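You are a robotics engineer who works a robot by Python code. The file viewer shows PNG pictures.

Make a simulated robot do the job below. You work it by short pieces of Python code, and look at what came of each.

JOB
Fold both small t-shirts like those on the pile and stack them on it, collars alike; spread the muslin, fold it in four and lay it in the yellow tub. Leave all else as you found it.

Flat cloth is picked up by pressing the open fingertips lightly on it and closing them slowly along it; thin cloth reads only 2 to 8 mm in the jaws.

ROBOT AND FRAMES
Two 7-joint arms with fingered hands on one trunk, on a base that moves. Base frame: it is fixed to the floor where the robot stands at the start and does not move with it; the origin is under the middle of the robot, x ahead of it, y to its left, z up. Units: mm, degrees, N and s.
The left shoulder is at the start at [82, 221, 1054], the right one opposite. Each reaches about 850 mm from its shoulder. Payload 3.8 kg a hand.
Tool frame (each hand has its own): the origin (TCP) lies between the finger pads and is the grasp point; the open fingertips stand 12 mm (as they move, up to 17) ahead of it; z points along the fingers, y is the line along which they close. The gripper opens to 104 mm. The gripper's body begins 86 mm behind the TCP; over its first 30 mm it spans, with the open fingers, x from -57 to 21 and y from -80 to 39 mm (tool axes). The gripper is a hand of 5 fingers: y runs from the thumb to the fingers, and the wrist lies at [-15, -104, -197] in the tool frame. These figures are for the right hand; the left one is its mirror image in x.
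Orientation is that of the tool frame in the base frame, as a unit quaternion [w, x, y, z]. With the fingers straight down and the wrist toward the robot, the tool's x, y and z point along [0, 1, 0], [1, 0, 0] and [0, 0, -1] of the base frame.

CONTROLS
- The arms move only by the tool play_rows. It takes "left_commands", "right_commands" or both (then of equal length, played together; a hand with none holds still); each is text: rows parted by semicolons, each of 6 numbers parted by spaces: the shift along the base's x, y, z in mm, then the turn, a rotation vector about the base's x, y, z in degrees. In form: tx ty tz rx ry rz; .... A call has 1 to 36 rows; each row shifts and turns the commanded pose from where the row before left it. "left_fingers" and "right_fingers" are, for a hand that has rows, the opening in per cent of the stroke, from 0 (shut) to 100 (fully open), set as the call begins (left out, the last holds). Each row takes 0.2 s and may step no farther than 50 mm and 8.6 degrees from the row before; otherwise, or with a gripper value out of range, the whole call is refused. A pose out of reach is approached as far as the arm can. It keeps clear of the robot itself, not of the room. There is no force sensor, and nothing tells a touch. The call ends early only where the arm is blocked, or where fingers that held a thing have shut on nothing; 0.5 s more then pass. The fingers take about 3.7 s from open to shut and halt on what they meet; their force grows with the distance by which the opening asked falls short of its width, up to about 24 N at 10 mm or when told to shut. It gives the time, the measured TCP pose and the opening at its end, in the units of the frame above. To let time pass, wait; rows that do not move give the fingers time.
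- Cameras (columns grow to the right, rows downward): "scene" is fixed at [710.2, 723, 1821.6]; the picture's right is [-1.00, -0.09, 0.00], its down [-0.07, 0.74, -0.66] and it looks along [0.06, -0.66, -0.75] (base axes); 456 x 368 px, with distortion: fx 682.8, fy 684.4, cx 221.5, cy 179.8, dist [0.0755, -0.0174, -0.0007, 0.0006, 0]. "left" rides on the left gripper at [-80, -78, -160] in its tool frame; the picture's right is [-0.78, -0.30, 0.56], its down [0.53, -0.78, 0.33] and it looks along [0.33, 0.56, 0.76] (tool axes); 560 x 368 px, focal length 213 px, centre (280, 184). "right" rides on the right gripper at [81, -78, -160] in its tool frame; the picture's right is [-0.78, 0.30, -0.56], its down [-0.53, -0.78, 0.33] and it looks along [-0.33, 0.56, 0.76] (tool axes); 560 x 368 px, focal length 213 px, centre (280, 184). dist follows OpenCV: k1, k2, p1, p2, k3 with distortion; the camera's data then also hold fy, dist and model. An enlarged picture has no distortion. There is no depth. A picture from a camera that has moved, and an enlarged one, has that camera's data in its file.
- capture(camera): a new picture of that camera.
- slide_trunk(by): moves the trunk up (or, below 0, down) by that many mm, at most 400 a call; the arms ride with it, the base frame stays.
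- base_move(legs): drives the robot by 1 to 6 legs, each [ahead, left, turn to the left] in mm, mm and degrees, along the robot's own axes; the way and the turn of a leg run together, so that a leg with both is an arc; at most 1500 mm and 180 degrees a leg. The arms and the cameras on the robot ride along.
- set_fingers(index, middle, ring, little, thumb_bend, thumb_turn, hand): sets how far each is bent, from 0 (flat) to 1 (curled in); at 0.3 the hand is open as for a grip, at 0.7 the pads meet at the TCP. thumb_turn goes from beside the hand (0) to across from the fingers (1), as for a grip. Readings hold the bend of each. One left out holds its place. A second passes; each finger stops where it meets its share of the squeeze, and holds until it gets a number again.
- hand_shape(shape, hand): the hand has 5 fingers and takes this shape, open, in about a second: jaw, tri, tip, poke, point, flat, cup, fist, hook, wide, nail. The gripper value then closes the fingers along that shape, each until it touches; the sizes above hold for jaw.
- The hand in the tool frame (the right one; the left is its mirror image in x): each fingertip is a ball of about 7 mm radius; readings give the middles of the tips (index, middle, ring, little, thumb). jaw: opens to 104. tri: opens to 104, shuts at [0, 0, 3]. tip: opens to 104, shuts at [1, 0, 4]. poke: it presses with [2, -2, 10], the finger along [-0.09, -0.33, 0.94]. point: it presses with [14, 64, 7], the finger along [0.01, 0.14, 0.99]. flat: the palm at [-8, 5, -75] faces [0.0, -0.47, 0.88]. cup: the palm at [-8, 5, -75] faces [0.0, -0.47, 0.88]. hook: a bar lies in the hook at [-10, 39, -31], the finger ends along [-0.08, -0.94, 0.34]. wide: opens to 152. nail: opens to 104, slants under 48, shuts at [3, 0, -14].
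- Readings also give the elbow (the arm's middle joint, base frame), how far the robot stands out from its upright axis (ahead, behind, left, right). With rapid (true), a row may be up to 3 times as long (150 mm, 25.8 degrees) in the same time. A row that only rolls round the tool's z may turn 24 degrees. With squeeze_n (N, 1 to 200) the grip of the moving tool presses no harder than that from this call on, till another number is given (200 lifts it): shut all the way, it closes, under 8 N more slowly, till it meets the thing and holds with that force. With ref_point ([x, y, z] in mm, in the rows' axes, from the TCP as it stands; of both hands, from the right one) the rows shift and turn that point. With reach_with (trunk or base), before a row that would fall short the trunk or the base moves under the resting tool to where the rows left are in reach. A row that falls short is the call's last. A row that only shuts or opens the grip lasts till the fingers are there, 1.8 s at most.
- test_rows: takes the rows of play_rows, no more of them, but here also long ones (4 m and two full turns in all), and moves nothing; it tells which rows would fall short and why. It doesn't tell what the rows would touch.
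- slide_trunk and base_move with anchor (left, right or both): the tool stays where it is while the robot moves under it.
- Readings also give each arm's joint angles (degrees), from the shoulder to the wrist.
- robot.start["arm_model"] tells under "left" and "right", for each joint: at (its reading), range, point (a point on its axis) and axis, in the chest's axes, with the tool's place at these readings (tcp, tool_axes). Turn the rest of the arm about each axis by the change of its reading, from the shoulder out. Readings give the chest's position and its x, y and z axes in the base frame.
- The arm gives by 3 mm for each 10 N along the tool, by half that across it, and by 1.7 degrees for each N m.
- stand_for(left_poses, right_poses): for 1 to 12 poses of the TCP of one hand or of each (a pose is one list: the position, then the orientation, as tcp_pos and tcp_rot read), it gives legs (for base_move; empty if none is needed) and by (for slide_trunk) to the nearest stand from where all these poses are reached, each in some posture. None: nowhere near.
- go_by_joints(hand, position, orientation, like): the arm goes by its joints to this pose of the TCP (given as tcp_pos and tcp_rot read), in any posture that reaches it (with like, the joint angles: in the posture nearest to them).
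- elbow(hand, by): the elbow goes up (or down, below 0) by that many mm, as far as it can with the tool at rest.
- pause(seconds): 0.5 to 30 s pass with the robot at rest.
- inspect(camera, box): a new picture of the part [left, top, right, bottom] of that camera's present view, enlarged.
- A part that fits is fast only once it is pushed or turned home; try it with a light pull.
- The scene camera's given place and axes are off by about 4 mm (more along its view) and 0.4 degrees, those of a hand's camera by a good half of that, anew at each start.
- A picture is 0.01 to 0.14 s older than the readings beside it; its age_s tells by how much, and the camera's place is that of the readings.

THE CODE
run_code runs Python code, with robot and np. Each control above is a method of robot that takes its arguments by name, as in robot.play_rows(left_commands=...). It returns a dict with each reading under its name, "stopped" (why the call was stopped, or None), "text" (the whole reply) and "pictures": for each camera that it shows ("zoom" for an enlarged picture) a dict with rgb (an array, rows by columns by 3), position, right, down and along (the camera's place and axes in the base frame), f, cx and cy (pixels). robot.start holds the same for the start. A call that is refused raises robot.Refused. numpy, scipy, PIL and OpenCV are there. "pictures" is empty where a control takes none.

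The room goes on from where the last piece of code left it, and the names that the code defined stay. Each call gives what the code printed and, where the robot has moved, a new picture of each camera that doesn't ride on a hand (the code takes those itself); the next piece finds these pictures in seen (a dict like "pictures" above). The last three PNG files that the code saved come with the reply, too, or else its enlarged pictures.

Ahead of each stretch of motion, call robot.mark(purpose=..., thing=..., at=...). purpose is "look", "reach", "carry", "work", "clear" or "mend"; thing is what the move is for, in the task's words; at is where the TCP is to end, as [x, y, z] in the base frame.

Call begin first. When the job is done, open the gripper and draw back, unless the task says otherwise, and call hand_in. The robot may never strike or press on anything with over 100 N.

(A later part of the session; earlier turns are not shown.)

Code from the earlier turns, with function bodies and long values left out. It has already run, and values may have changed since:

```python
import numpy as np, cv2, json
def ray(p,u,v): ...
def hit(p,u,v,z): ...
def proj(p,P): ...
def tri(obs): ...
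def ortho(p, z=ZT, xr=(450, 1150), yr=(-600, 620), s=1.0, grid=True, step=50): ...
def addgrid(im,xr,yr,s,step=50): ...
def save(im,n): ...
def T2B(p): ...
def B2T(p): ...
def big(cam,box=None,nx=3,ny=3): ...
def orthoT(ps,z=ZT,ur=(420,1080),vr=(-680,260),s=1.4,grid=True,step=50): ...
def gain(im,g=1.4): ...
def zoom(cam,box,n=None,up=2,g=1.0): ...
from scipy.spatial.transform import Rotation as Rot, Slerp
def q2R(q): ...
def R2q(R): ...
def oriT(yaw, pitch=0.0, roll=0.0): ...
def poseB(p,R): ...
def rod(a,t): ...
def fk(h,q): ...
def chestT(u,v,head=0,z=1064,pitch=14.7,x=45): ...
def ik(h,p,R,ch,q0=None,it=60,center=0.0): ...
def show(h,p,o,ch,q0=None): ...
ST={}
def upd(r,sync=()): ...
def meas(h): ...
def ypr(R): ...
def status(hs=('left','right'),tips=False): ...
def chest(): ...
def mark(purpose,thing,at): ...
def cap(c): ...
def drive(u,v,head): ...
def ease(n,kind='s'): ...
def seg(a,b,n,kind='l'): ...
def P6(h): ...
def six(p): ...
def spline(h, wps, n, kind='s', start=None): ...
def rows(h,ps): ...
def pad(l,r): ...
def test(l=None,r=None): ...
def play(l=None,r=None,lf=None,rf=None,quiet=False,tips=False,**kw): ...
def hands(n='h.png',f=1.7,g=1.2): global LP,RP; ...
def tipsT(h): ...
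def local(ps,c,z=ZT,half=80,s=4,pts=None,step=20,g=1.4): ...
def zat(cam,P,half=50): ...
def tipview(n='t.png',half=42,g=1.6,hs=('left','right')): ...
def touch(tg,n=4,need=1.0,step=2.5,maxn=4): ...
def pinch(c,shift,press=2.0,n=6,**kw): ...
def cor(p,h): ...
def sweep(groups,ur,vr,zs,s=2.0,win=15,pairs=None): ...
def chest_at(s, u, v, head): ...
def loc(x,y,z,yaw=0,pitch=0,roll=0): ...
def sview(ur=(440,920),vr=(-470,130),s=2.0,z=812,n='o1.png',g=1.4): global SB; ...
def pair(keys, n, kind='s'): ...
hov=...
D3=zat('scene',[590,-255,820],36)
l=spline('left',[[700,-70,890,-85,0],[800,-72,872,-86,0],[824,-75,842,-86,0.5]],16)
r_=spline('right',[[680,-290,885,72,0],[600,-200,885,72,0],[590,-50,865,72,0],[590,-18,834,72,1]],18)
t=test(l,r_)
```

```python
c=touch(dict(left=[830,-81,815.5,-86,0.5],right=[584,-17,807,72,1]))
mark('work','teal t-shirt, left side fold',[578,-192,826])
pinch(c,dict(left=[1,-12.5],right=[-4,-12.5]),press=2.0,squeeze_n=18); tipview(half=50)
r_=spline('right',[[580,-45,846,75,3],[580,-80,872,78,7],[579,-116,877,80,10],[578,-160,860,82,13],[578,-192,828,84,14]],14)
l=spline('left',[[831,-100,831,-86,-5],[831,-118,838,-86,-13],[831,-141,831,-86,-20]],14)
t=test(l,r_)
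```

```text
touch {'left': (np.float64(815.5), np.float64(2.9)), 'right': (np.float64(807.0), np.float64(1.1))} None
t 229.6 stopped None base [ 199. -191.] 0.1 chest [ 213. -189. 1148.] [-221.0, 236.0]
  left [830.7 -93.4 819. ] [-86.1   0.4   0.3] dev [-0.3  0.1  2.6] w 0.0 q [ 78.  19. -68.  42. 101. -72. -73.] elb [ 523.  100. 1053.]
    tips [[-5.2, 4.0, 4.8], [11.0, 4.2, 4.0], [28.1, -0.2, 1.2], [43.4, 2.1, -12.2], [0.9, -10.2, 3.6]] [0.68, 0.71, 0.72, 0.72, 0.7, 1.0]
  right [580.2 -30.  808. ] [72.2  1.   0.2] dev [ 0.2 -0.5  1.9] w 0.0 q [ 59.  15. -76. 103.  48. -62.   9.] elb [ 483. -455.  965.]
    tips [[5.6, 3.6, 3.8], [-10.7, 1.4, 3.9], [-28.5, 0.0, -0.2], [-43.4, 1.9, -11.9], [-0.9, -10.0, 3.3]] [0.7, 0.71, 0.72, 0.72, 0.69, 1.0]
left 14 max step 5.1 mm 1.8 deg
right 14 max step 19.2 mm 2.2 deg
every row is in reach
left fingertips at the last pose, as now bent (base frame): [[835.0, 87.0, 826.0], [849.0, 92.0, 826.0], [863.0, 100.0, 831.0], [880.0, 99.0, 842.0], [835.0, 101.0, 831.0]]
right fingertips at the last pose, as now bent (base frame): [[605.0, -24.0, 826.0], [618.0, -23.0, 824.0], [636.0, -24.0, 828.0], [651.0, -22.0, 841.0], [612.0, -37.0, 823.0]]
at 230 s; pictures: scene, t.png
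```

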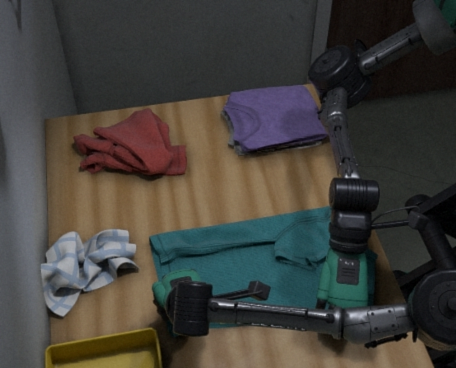

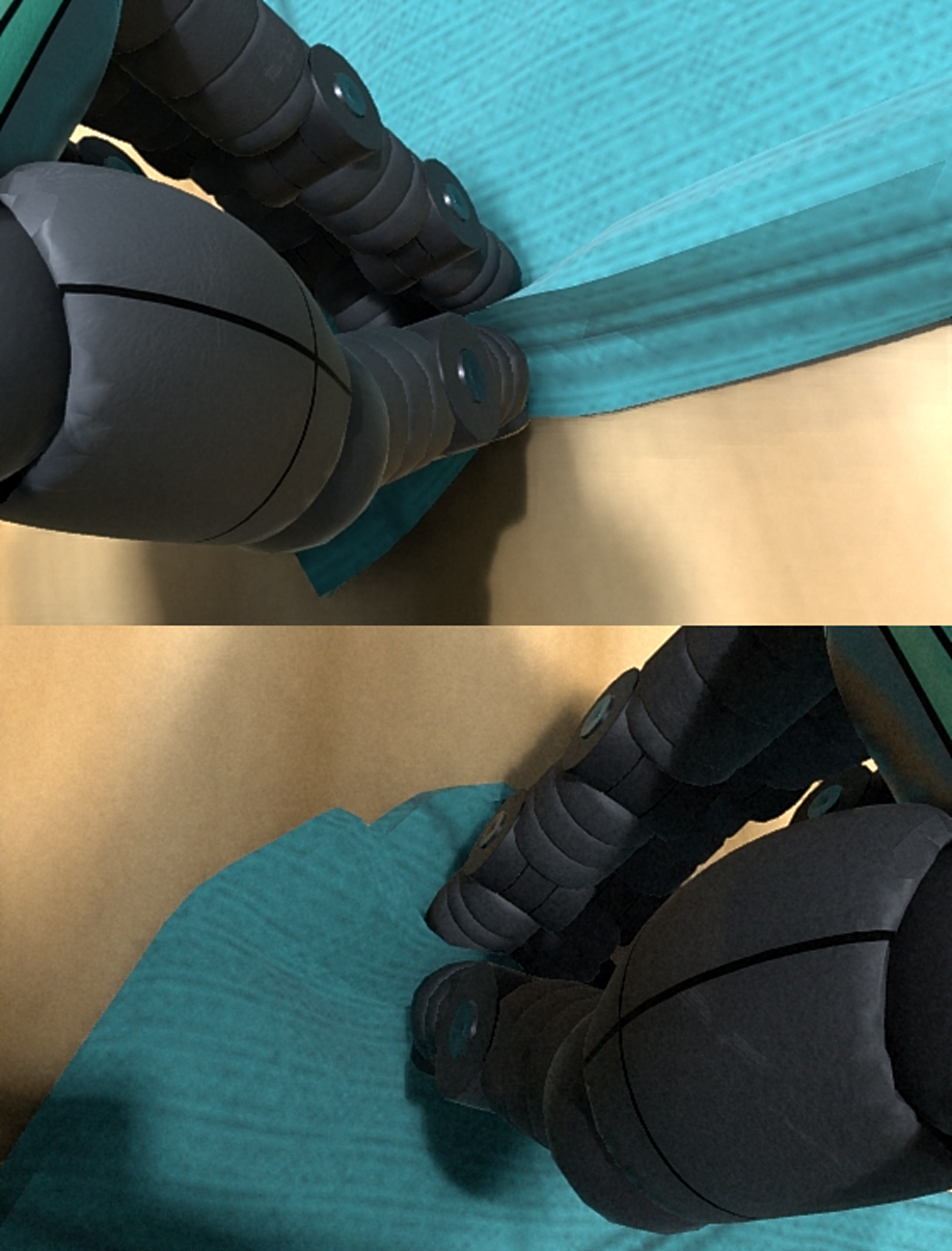

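```python
play(l,r_); hands(g=1.3); sview(ur=(420,930),vr=(-400,60),s=2.2)
```

```text
t 233.7 stopped None base [ 199. -191.] 0.1 chest [ 214. -189. 1147.] [-221.0, 236.0]
  left [ 830.4 -140.5  830.9] [-86.  -20.   -0.2] dev [-0.6  0.5 -0.1] w 0.0 q [ 87.   2. -80.  30.  91. -76. -61.] elb [ 541.   15. 1089.]
  right [ 577.9 -192.7  828.4] [84.  14.   0.2] dev [-0.1 -0.7  0.4] w 0.0 q [ 49.  51. -63. 120.  82. -47. -32.] elb [ 399. -619.  995.]
at 236 s; pictures: scene, h.png, o1.png
```

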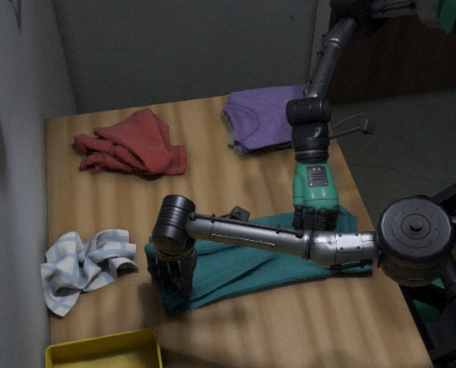

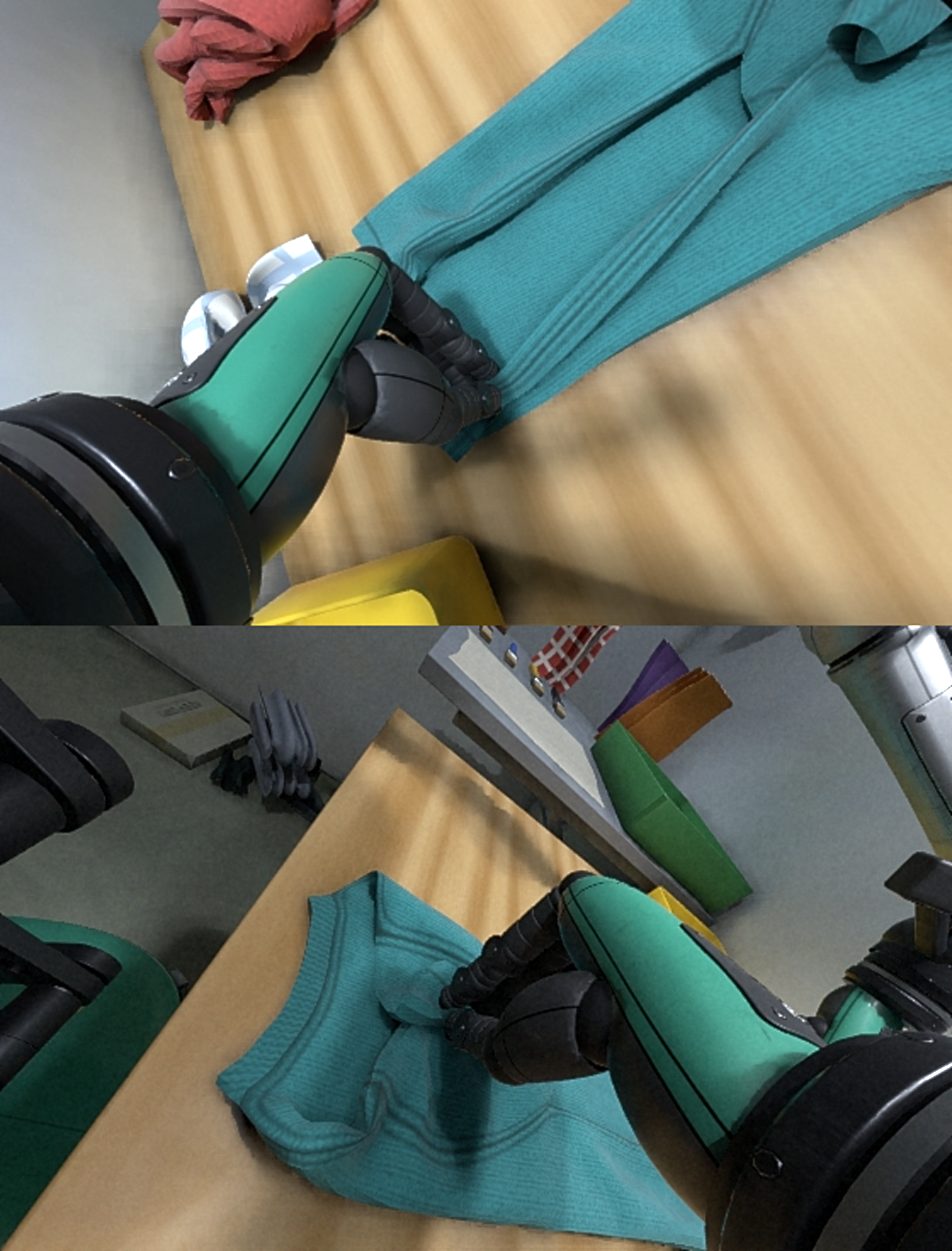

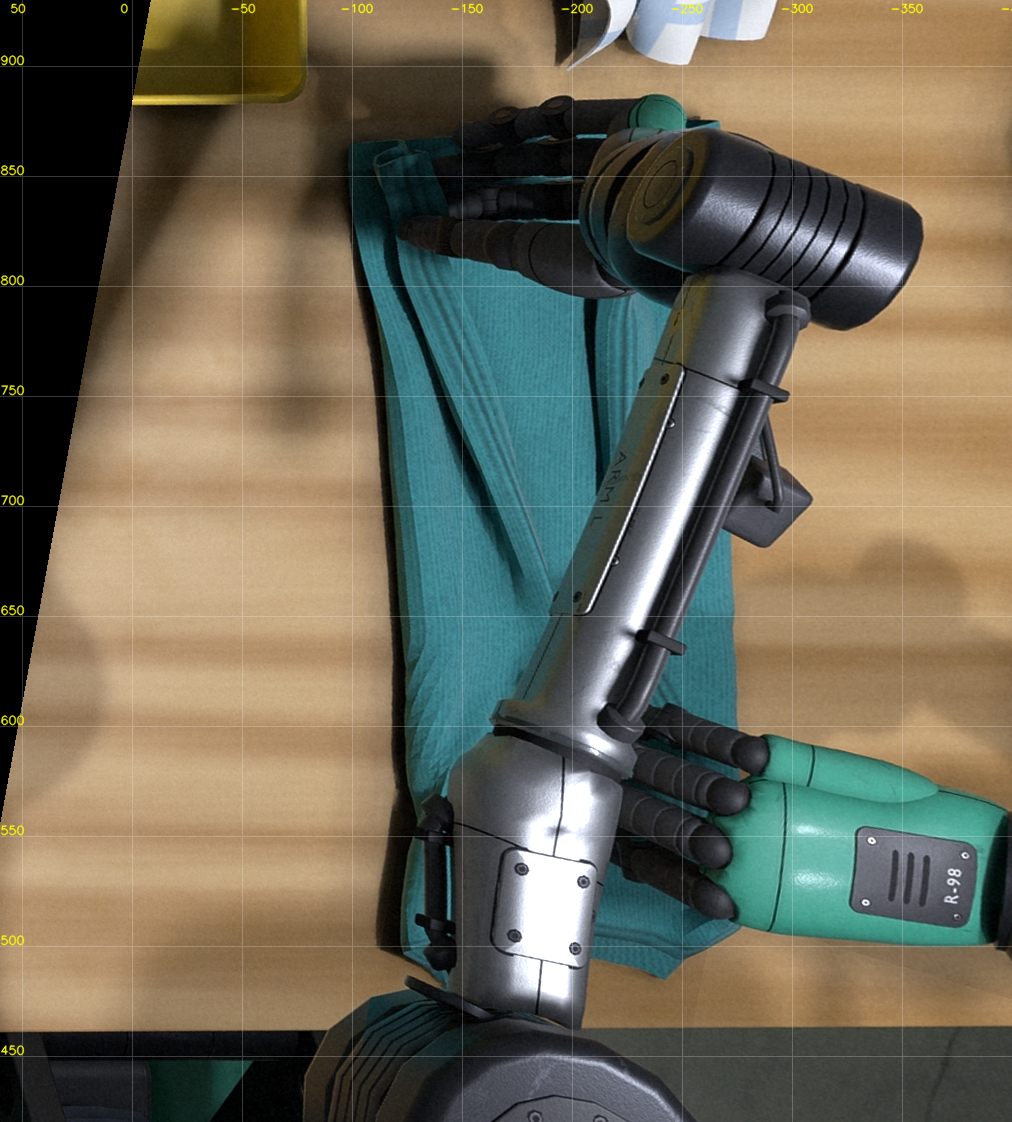

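```python
r_=spline('right',[[579,-178,832,84,12],[579,-166,826,84,10]],5)
play(None,r_); sview(ur=(420,930),vr=(-400,60),s=2.2); zoom('right',[110,120,330,320],'z1.png',g=1.8);
```

```text
t 238.0 stopped None base [ 199. -191.] 0.1 chest [ 214. -189. 1147.] [-221.0, 236.0]
  right [ 578.6 -166.6  826.8] [84.2 10.2  0.1] dev [-0.4 -0.6  0.8] w 0.0 q [ 54.  44. -67. 118.  76. -51. -24.] elb [ 424. -595.  990.]
at 238 s; pictures: scene, o1.png, z1.png
```

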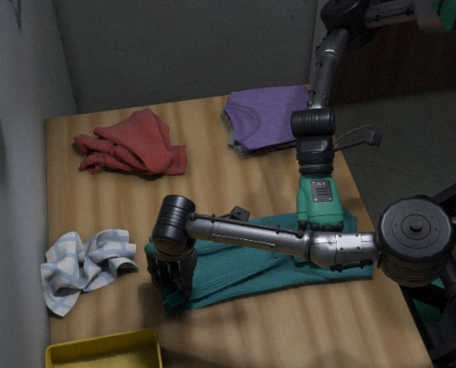

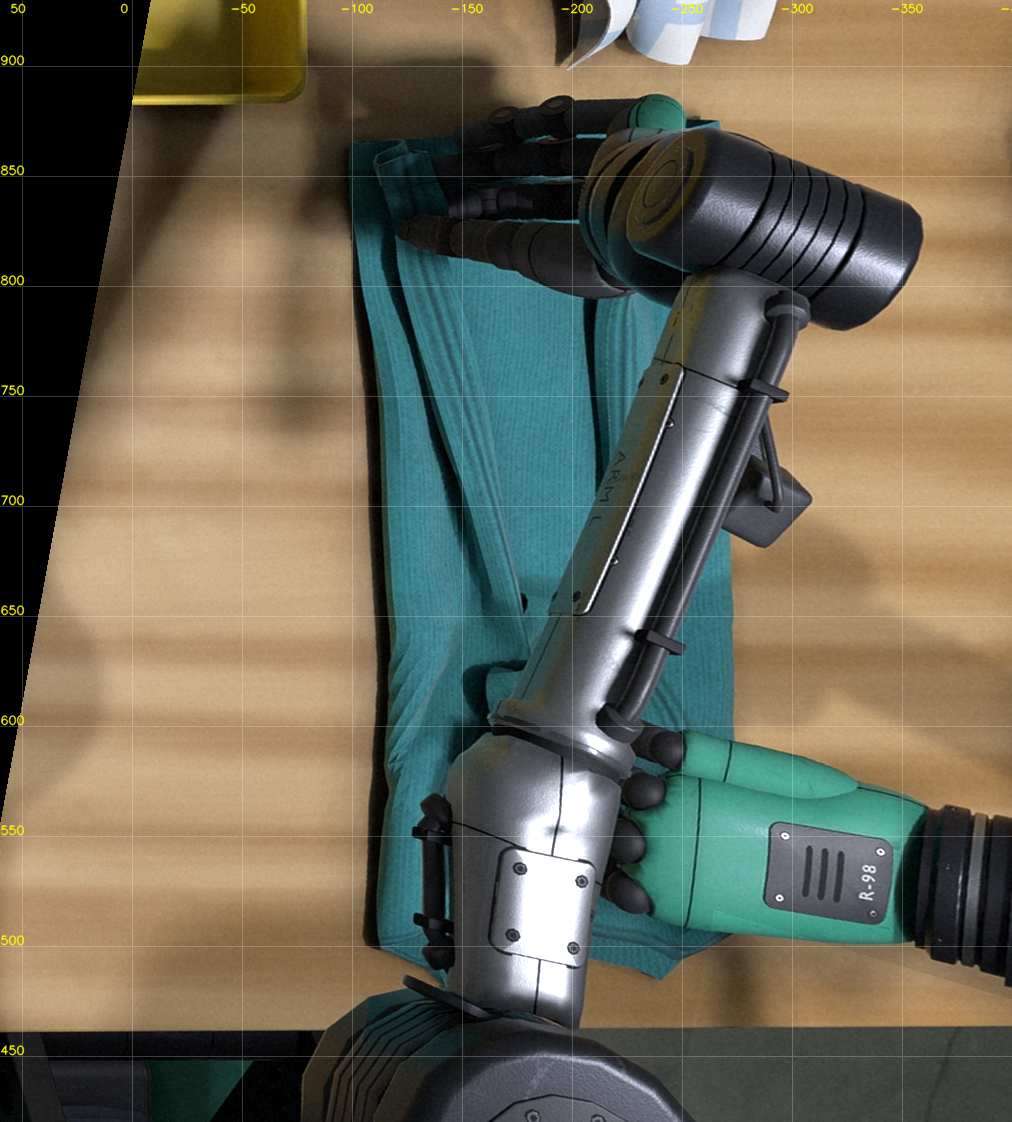

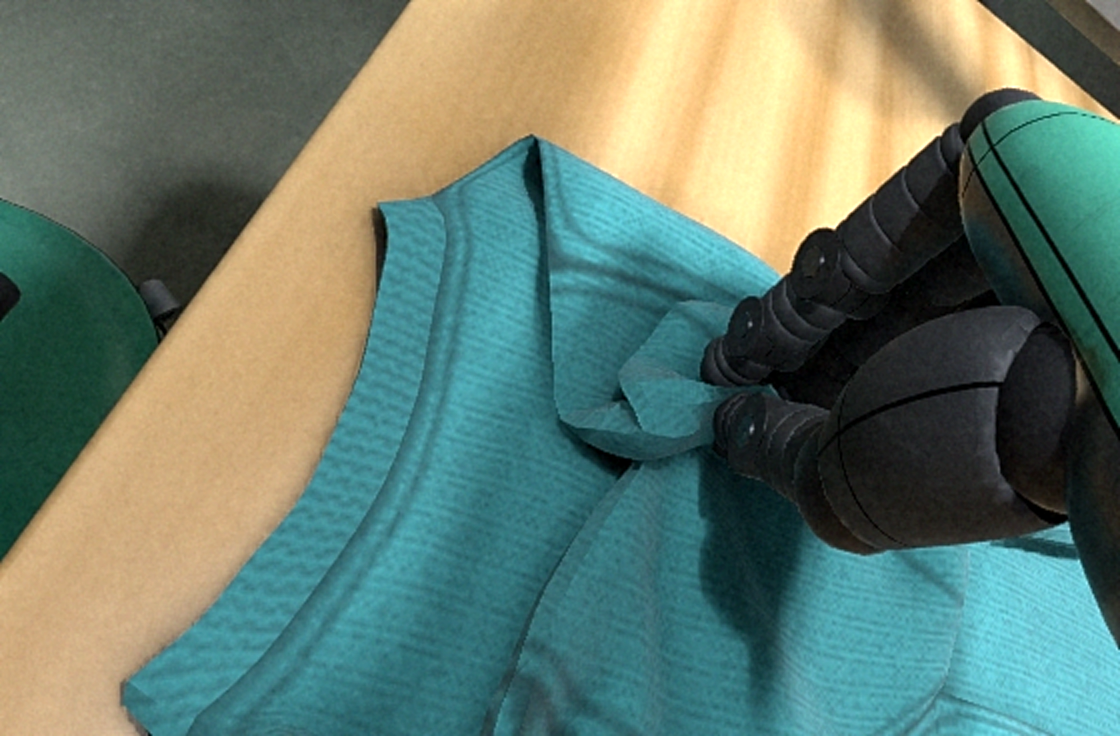

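```python
import inspect as _i
status()
sview((420,920),(-380,40),2,810)
hands()
```

```text
t 238.0 stopped None base [ 199. -191.] 0.1 chest [ 214. -189. 1147.] [-221.0, 236.0]
  left [ 830.5 -140.3  830.9] [-86.  -20.   -0.2] dev [-0.5  0.7 -0.1] w 0.0 q [ 87.   2. -80.  30.  91. -76. -61.] elb [ 541.   15. 1089.]
  right [ 578.6 -166.6  826.8] [84.2 10.2  0.1] dev [-0.4 -0.6  0.8] w 0.0 q [ 54.  44. -67. 118.  76. -51. -24.] elb [ 424. -595.  990.]
at 238 s; pictures: o1.png, h.png
```

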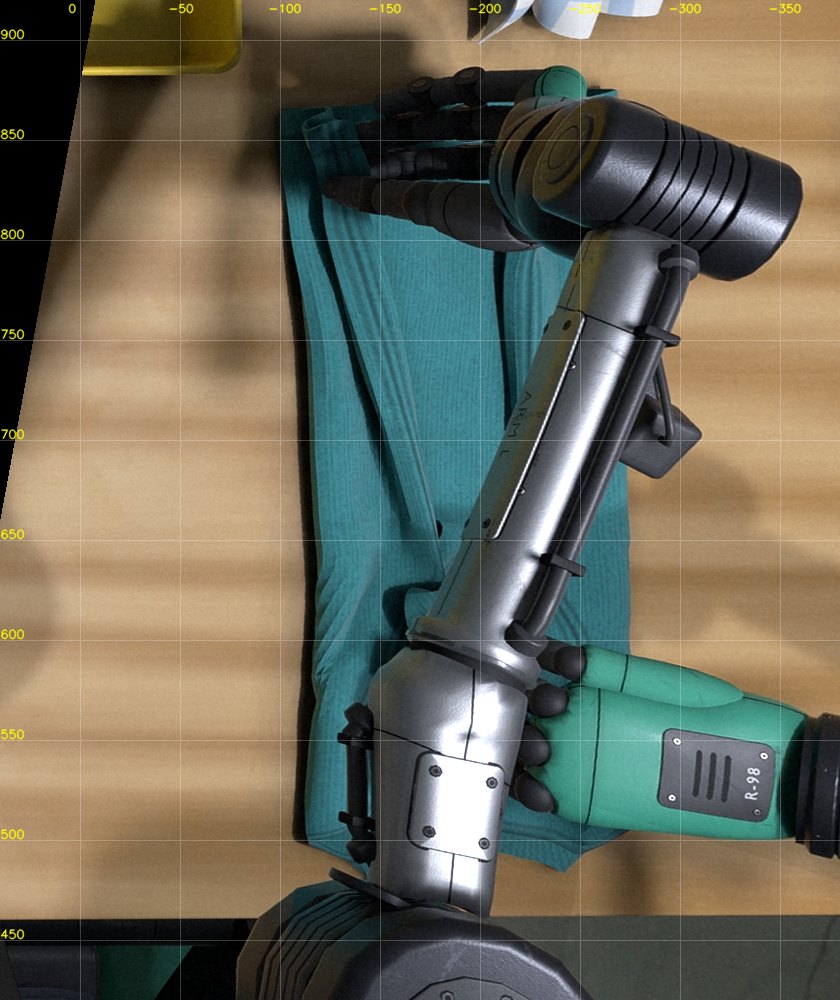

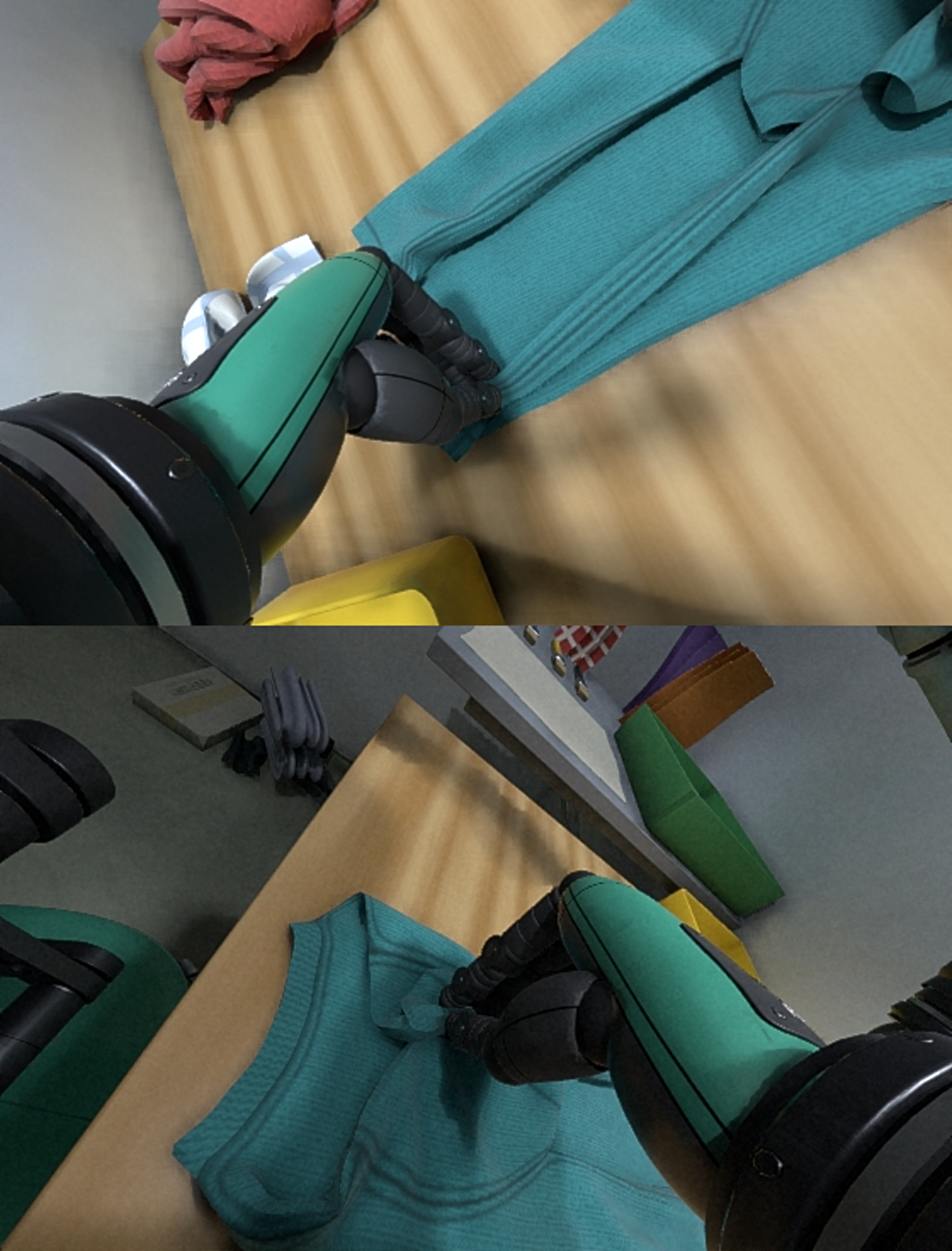

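```python
print(tipsT('left')); print(tipsT('right')); print(P6('left'),P6('right'))
tipview('t.png',60)
```

```text
[[ 826.24644438 -141.83784087  825.47362021]
 [ 841.60598772 -142.10193277  825.65985661]
 [ 857.03158543 -137.39002957  831.80387025]
 [ 874.24167048 -143.33703148  841.47114188]
 [ 830.59068489 -129.46937849  831.00884493]]
[[ 570.2813077  -163.23243772  823.92607033]
 [ 590.70217279 -165.99923561  822.12243556]
 [ 606.94189904 -169.53097019  826.92432498]
 [ 621.7772913  -171.22106428  838.73807624]
 [ 577.71264265 -174.20809599  822.28589155]]
[ 8.31000000e+02 -1.41000000e+02  8.31000000e+02 -8.60000000e+01
 -2.00000000e+01  6.36110936e-15] [ 5.79000000e+02 -1.66000000e+02  8.26000000e+02  8.40000000e+01
  1.00000000e+01 -6.36110936e-15]
at 238 s; pictures: t.png
```

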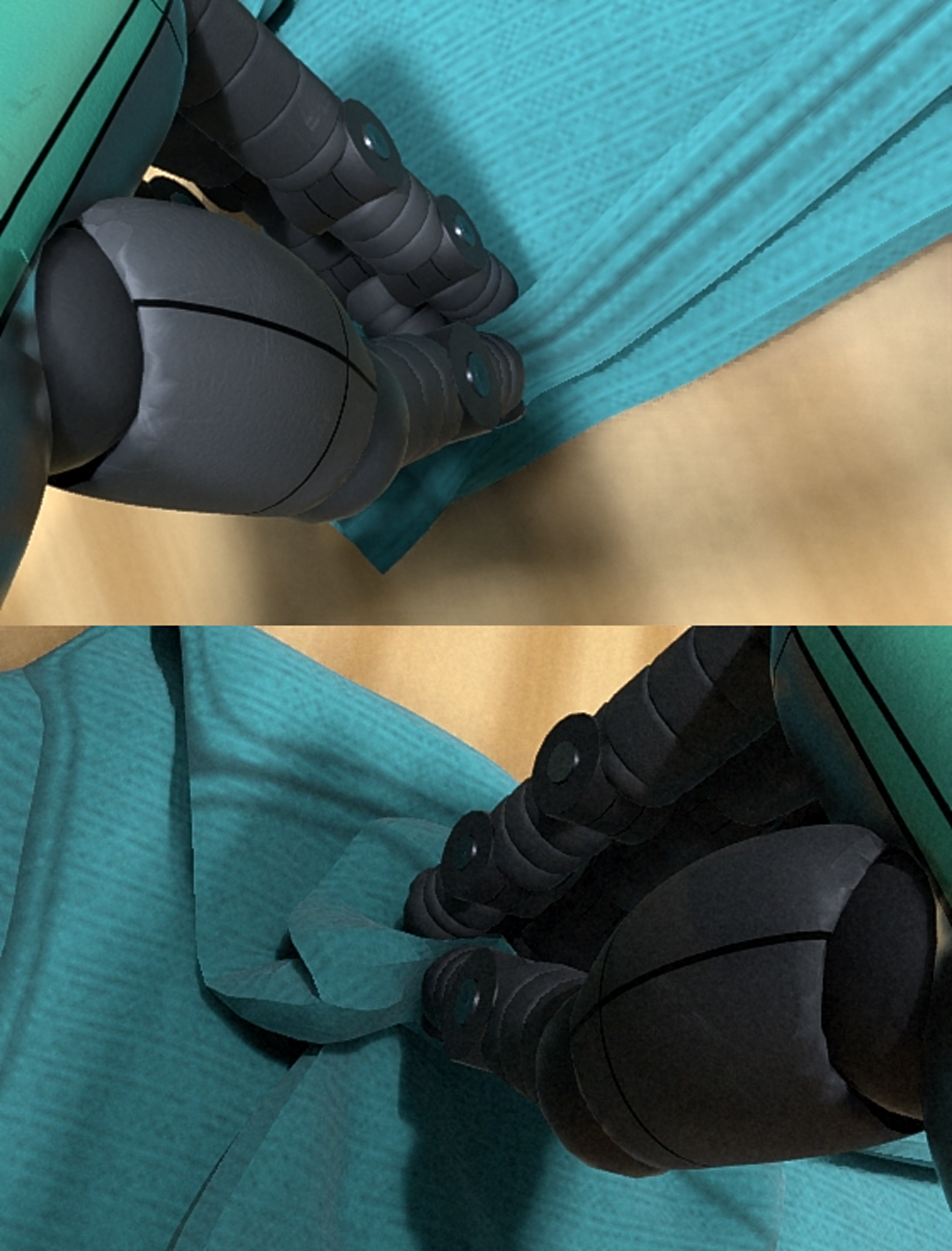

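```python
mark('work','teal t-shirt: let go of the left flap and smooth it',[831,-168,827])
L0=P6('left'); R0=P6('right')
l=[L0]*2+spline('left',[[831,-138,829,-86,-8],[831,-139,827,-86,5]],5)
r=[R0]*2+spline('right',[[579,-164,838,84,2],[580,-150,838,84,-10]],5)
play(l,r,lf=18,rf=18,tips=True)
tipview('t.png',70)
sview((420,920),(-380,40),2,810)
```

```text
t 241.2 stopped None base [ 199. -191.] 0.1 chest [ 214. -189. 1147.] [-221.0, 236.0]
  left [ 830.5 -138.9  826.4] [-86.    5.1   0. ] dev [-0.5  0.1 -0.6] w 19.6 q [ 77.  16. -66.  42. 103. -69. -72.] elb [ 525.   86. 1048.]
    tips [[-6.1, 16.7, 3.4], [10.1, 17.1, 4.8], [28.1, 16.6, 0.3], [43.3, 19.5, -12.1], [0.3, -16.9, 2.7]] [0.63, 0.63, 0.63, 0.62, 0.63, 1.0]
  right [ 579.6 -150.9  838.3] [ 83.9 -10.   -0.2] dev [-0.4 -0.9  0.3] w 17.9 q [ 66.  30. -73. 113.  67. -73.  -8.] elb [ 485. -531. 1006.]
    tips [[6.2, 15.5, 4.7], [-10.7, 17.1, 4.2], [-28.4, 16.5, 0.0], [-41.5, 19.7, -13.3], [0.4, -16.9, 2.9]] [0.63, 0.62, 0.63, 0.63, 0.63, 1.0]
at 241 s; pictures: scene, t.png, o1.png
```

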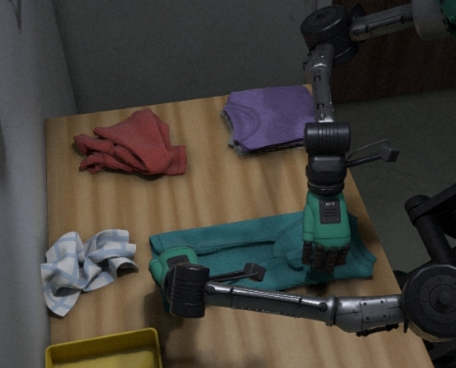

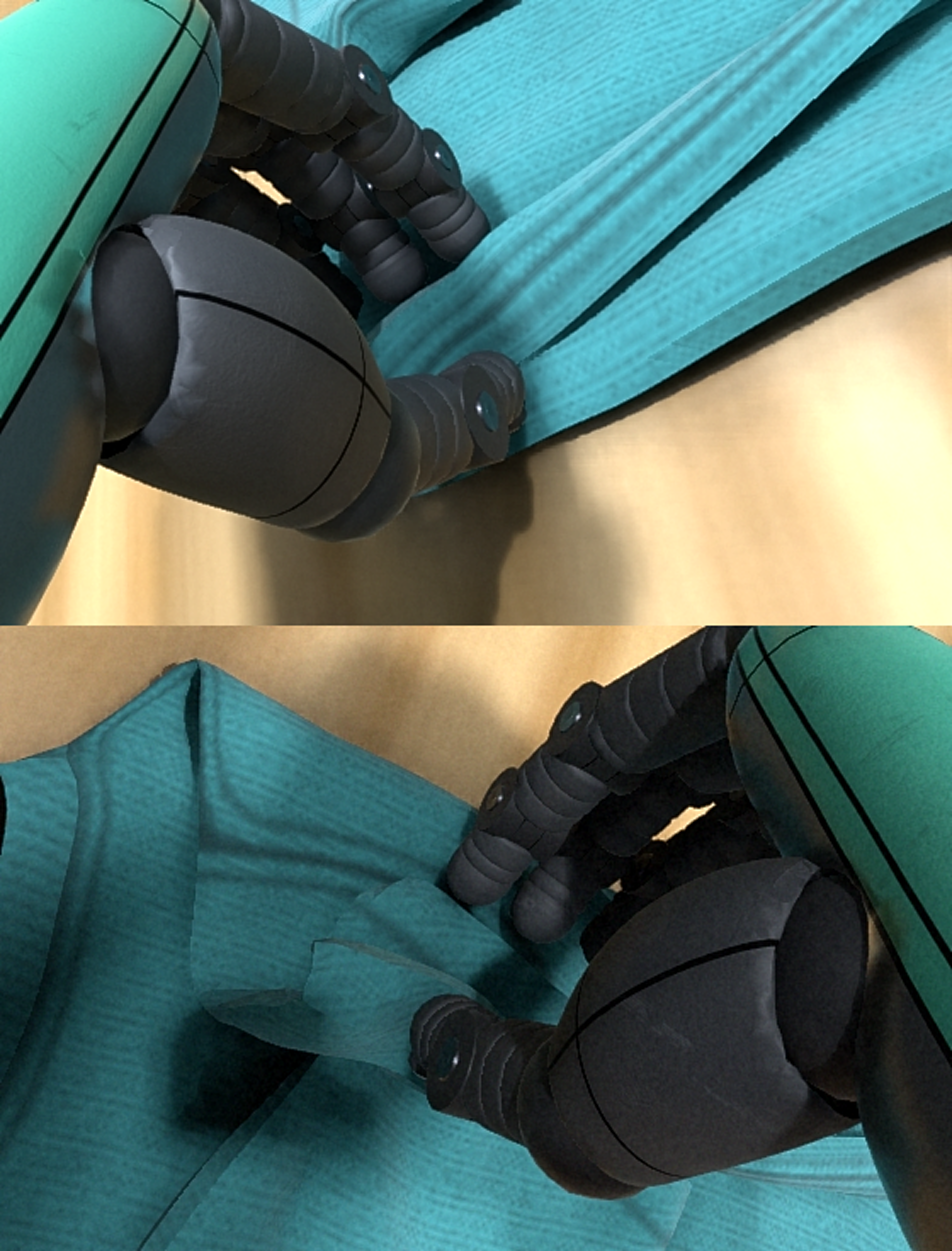

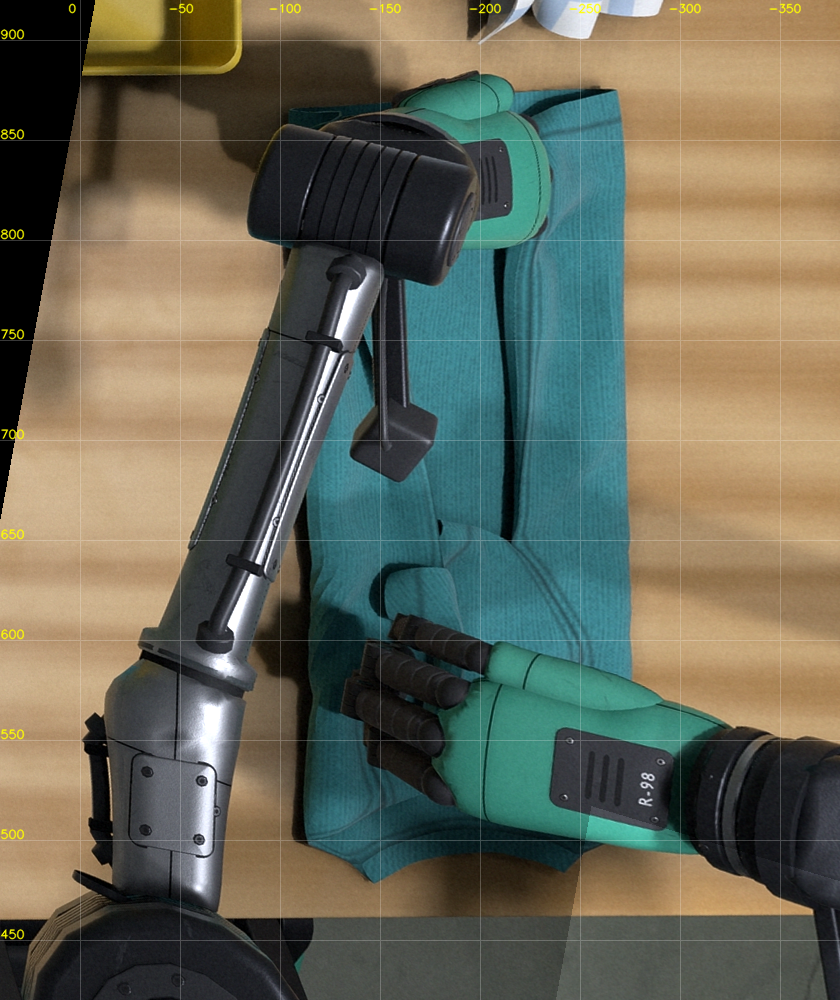

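```python
l=spline('left',[[831,-152,826.5,-86,5],[831,-168,827.5,-86,5],[829,-171,850,-82,5]],10)
r=spline('right',[[581,-151,826,84,-14],[583,-172,825,84,-16],[585,-205,827,84,-16],[583,-212,856,80,-10]],10)
t=test(l,r); print(t['text'][:200])
play(l,r,tips=False)
hands()
sview((420,920),(-380,40),2,810)
```

```text
left 10 max step 7.3 mm 1.1 deg
right 10 max step 16.0 mm 2.6 deg
every row is in reach
left fingertips at the last pose, as now bent (base frame): [[845.0, 43.0, 847.0], [861.0, 50.0, 847.0], [876.0, 57.0, 851.0], [890.0, 62.0, 864.0], [837.0, 76.0, 845.0]]
right fingertips at the last pose, as now bent (base frame): [[611.0, -32.0, 850.0], [628.0, -29.0, 849.0], [644.0, -27.0, 853.0], [658.0, -21.0, 866.0], [620.0, -63.0, 856.0]]
every row is in reach
left fingertips at the last pose, as now bent (base frame): [[845.0, 43.0, 847.0], [861.0, 50.0, 847.0], [876.0, 57.0, 851.0], [890.0, 62.0, 864.0], [837.0, 76.0, 845.0]]
right f
t 243.7 stopped None base [ 199. -191.] 0.1 chest [ 214. -189. 1148.] [-221.0, 236.0]
  left [ 828.3 -170.7  849.6] [-82.1   5.2  -0.2] dev [-0.7  0.3 -0.4] w 19.6 q [ 79.  16. -69.  49. 102. -65. -62.] elb [ 528.   88. 1056.]
  right [ 581.9 -212.7  856.1] [ 79.9 -10.2  -0.1] dev [-1.1 -0.7  0.1] w 17.9 q [ 65.  42. -68. 120.  72. -74.  -8.] elb [ 459. -582. 1021.]
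at 244 s; pictures: scene, h.png, o1.png
```

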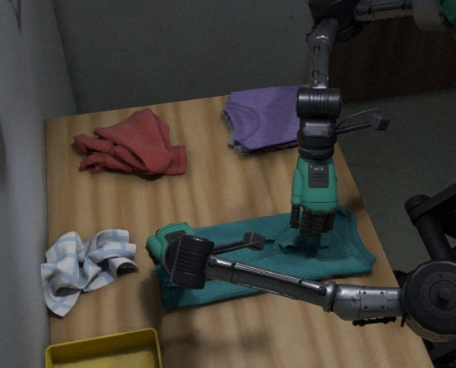

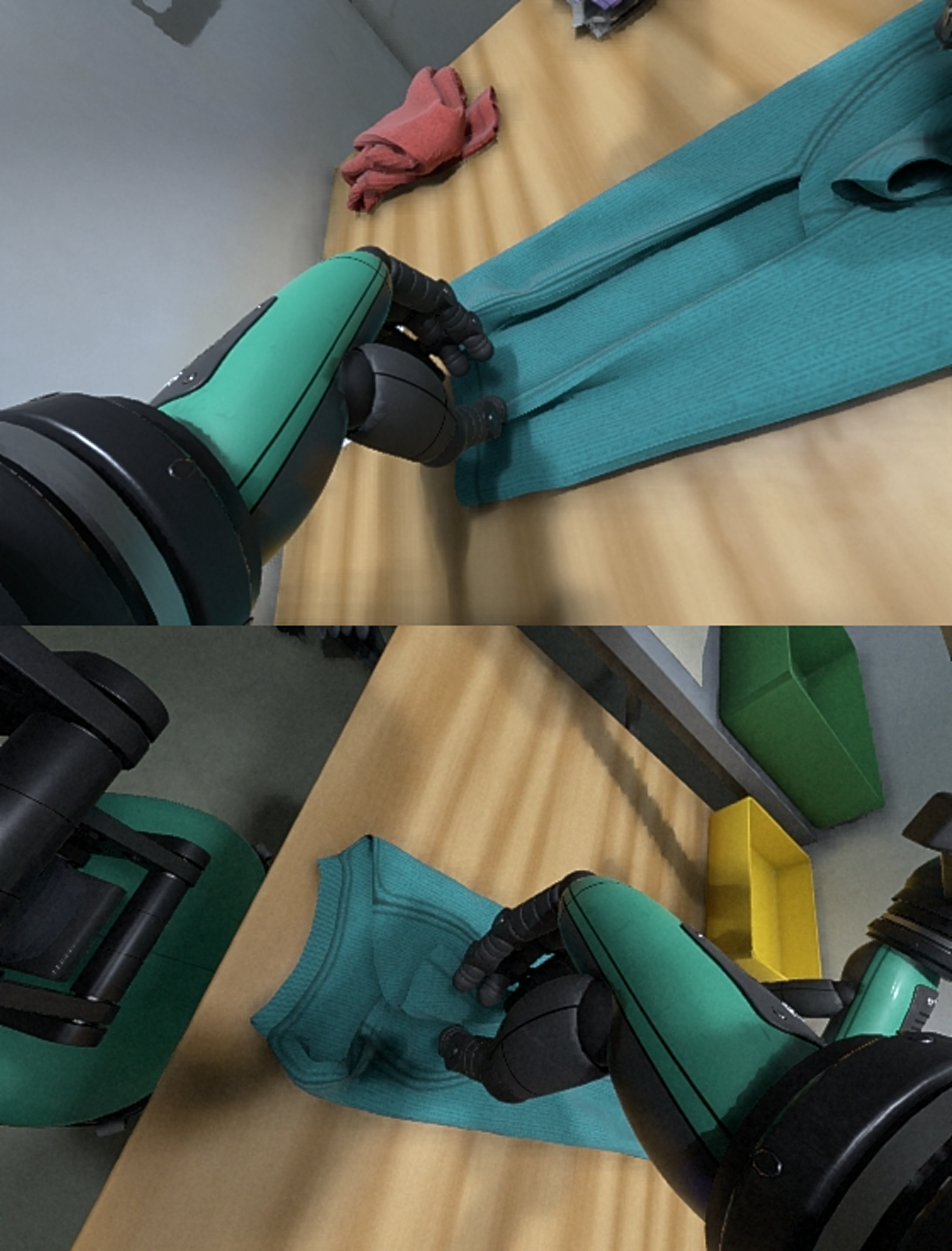

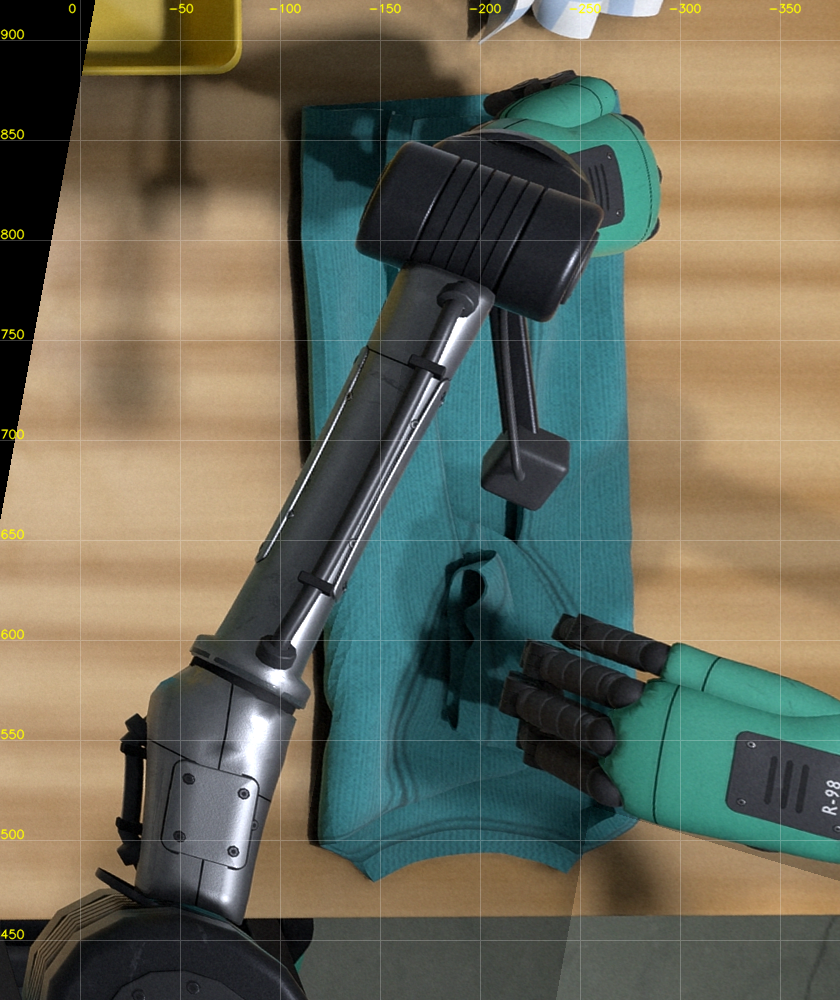

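```python
a=zat('scene',[590,-195,820],90); b=zat('left',[590,-195,820],90); c=zat('right',[580,-195,820],90)
def row(ims,h=520):
    return np.hstack([cv2.resize(i,(int(i.shape[1]*h/i.shape[0]),h),interpolation=cv2.INTER_CUBIC) for i in ims])
save(np.vstack([cv2.resize(gain(x['rgb'],g),(900,600),interpolation=cv2.INTER_CUBIC) for x,g in((a,1.8),(b,1.6),(c,1.8))]),'t.png')
```

```text
at 244 s; pictures: t.png
```

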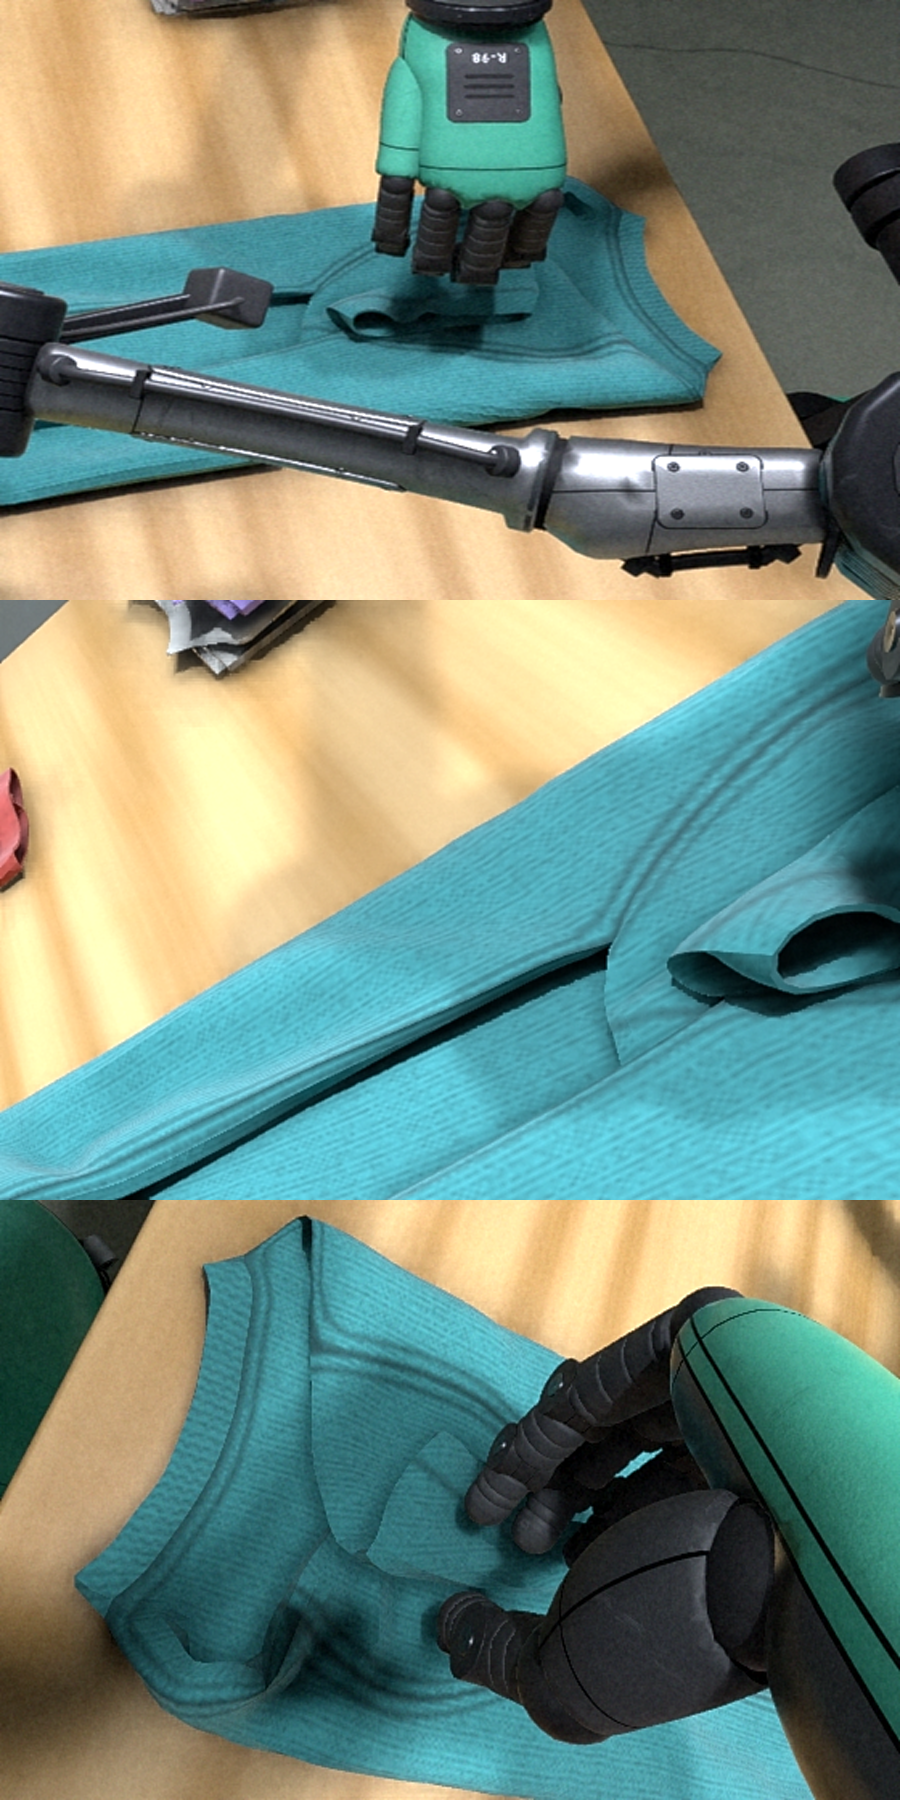

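```python
mark('work','teal t-shirt: smooth the sleeve, then to the shoulders',[586,-262,829])
r=spline('right',[[585,-192,846,84,-14],[586,-184,829,84,-16]],4)
r+=spline('right',[[587,-215,827,84,-16],[587,-256,826,84,-16],[580,-268,846,78,-12]],7,start=r[-1])
r2=spline('right',[[540,-266,862,55,-4],[513,-255,836,34,0]],8,start=r[-1])
l=spline('left',[[780,-140,880,-70,3],[620,-105,885,-50,0],[520,-128,862,-37,0],[506,-142,843,-34,0]],19)
t=test(l,r+r2); print(t['text'][:100])
for h,p in(('left',l[-1]),('right',r2[-1])):
    R=oriT(*p[3:]); print(h,'cam',p[:3]+R@np.array([-80 if h=='left' else 81,-78,-160]),'wrist',p[:3]+R@np.array([15 if h=='left' else -15,-104,-197]))
```

```text
left 19 max step 24.7 mm 3.1 deg
right 19 max step 20.4 mm 7.0 deg
left hand would fall short: row 15, 16, 17, 19 (row 15: joint 4 at its end (1 is at the shoulder); short by 7.0 mm and 1.0 degrees; the last pose is in reach with the trunk moved by 50.0 mm; with reach_with the robot looks for a place from which the rows are in reach)
right hand would fall short: row 17, 18, 19 (row 17: joint 4 at its end (1 is at the shoulder); short by 12.0 mm and 7.0 degrees; the last pose is in reach with the trunk moved by 50.0 mm; with reach_with the robot looks for a place from which the rows are in reach)
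left fingertips at the last pose, as now bent (base frame): [[539.0, -10.0, 839.0], [545.0, 6.0, 839.0], [550.0, 22.0, 843.0], [557.0, 36.0, 855.0], [509.0, 6.0, 840.0]]
right fingertips at the last pose, as now bent (base frame): [[568.0, -91.0, 832.0], [582.0, -101.0, 832.0], [595.0, -112.0, 836.0], [607.0, -119.0, 849.0], [552.0, -120.0, 833.0]]
left hand would fall short: row 15, 16, 17, 19 (row 15: joint 4 at its end (1 is at the shoulder); s
left cam [ 396.59963706 -164.70595933 1003.        ] wrist [ 428.16798601  -71.40837445 1040.        ]
right cam [ 403.04044416 -231.46500309  996.        ] wrist [ 435.16798601 -325.59162555 1033.        ]
at 244 s; pictures: scene
```

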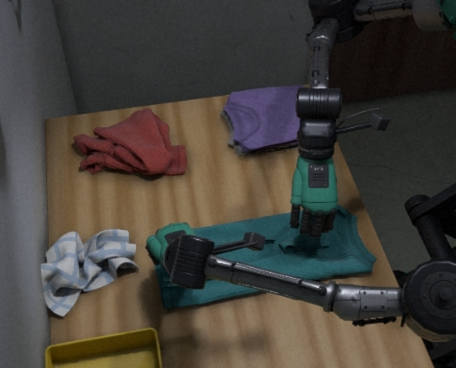

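```python
def pose7(p):
    p=six(p); R=Rot.from_euler('z',15.8,degrees=True).as_matrix()@oriT(*p[3:]); q=Rot.from_matrix(R).as_quat()
    return [float(x) for x in np.r_[T2B(p[:3]),q[3],q[:3]]]
print(pose7(P6('left')),ST['left_tcp_pos'] if 'left_tcp_pos' in ST else [k for k in ST])
```

```text
[844.2386388797158, 61.181047903128366, 850.0, 0.042681962461616214, 0.9775776613678003, 0.20600792470323842, 0.008994500239169135] [843.5, 61.3, 849.6]
at 244 s; pictures: none, as the robot has not moved
```

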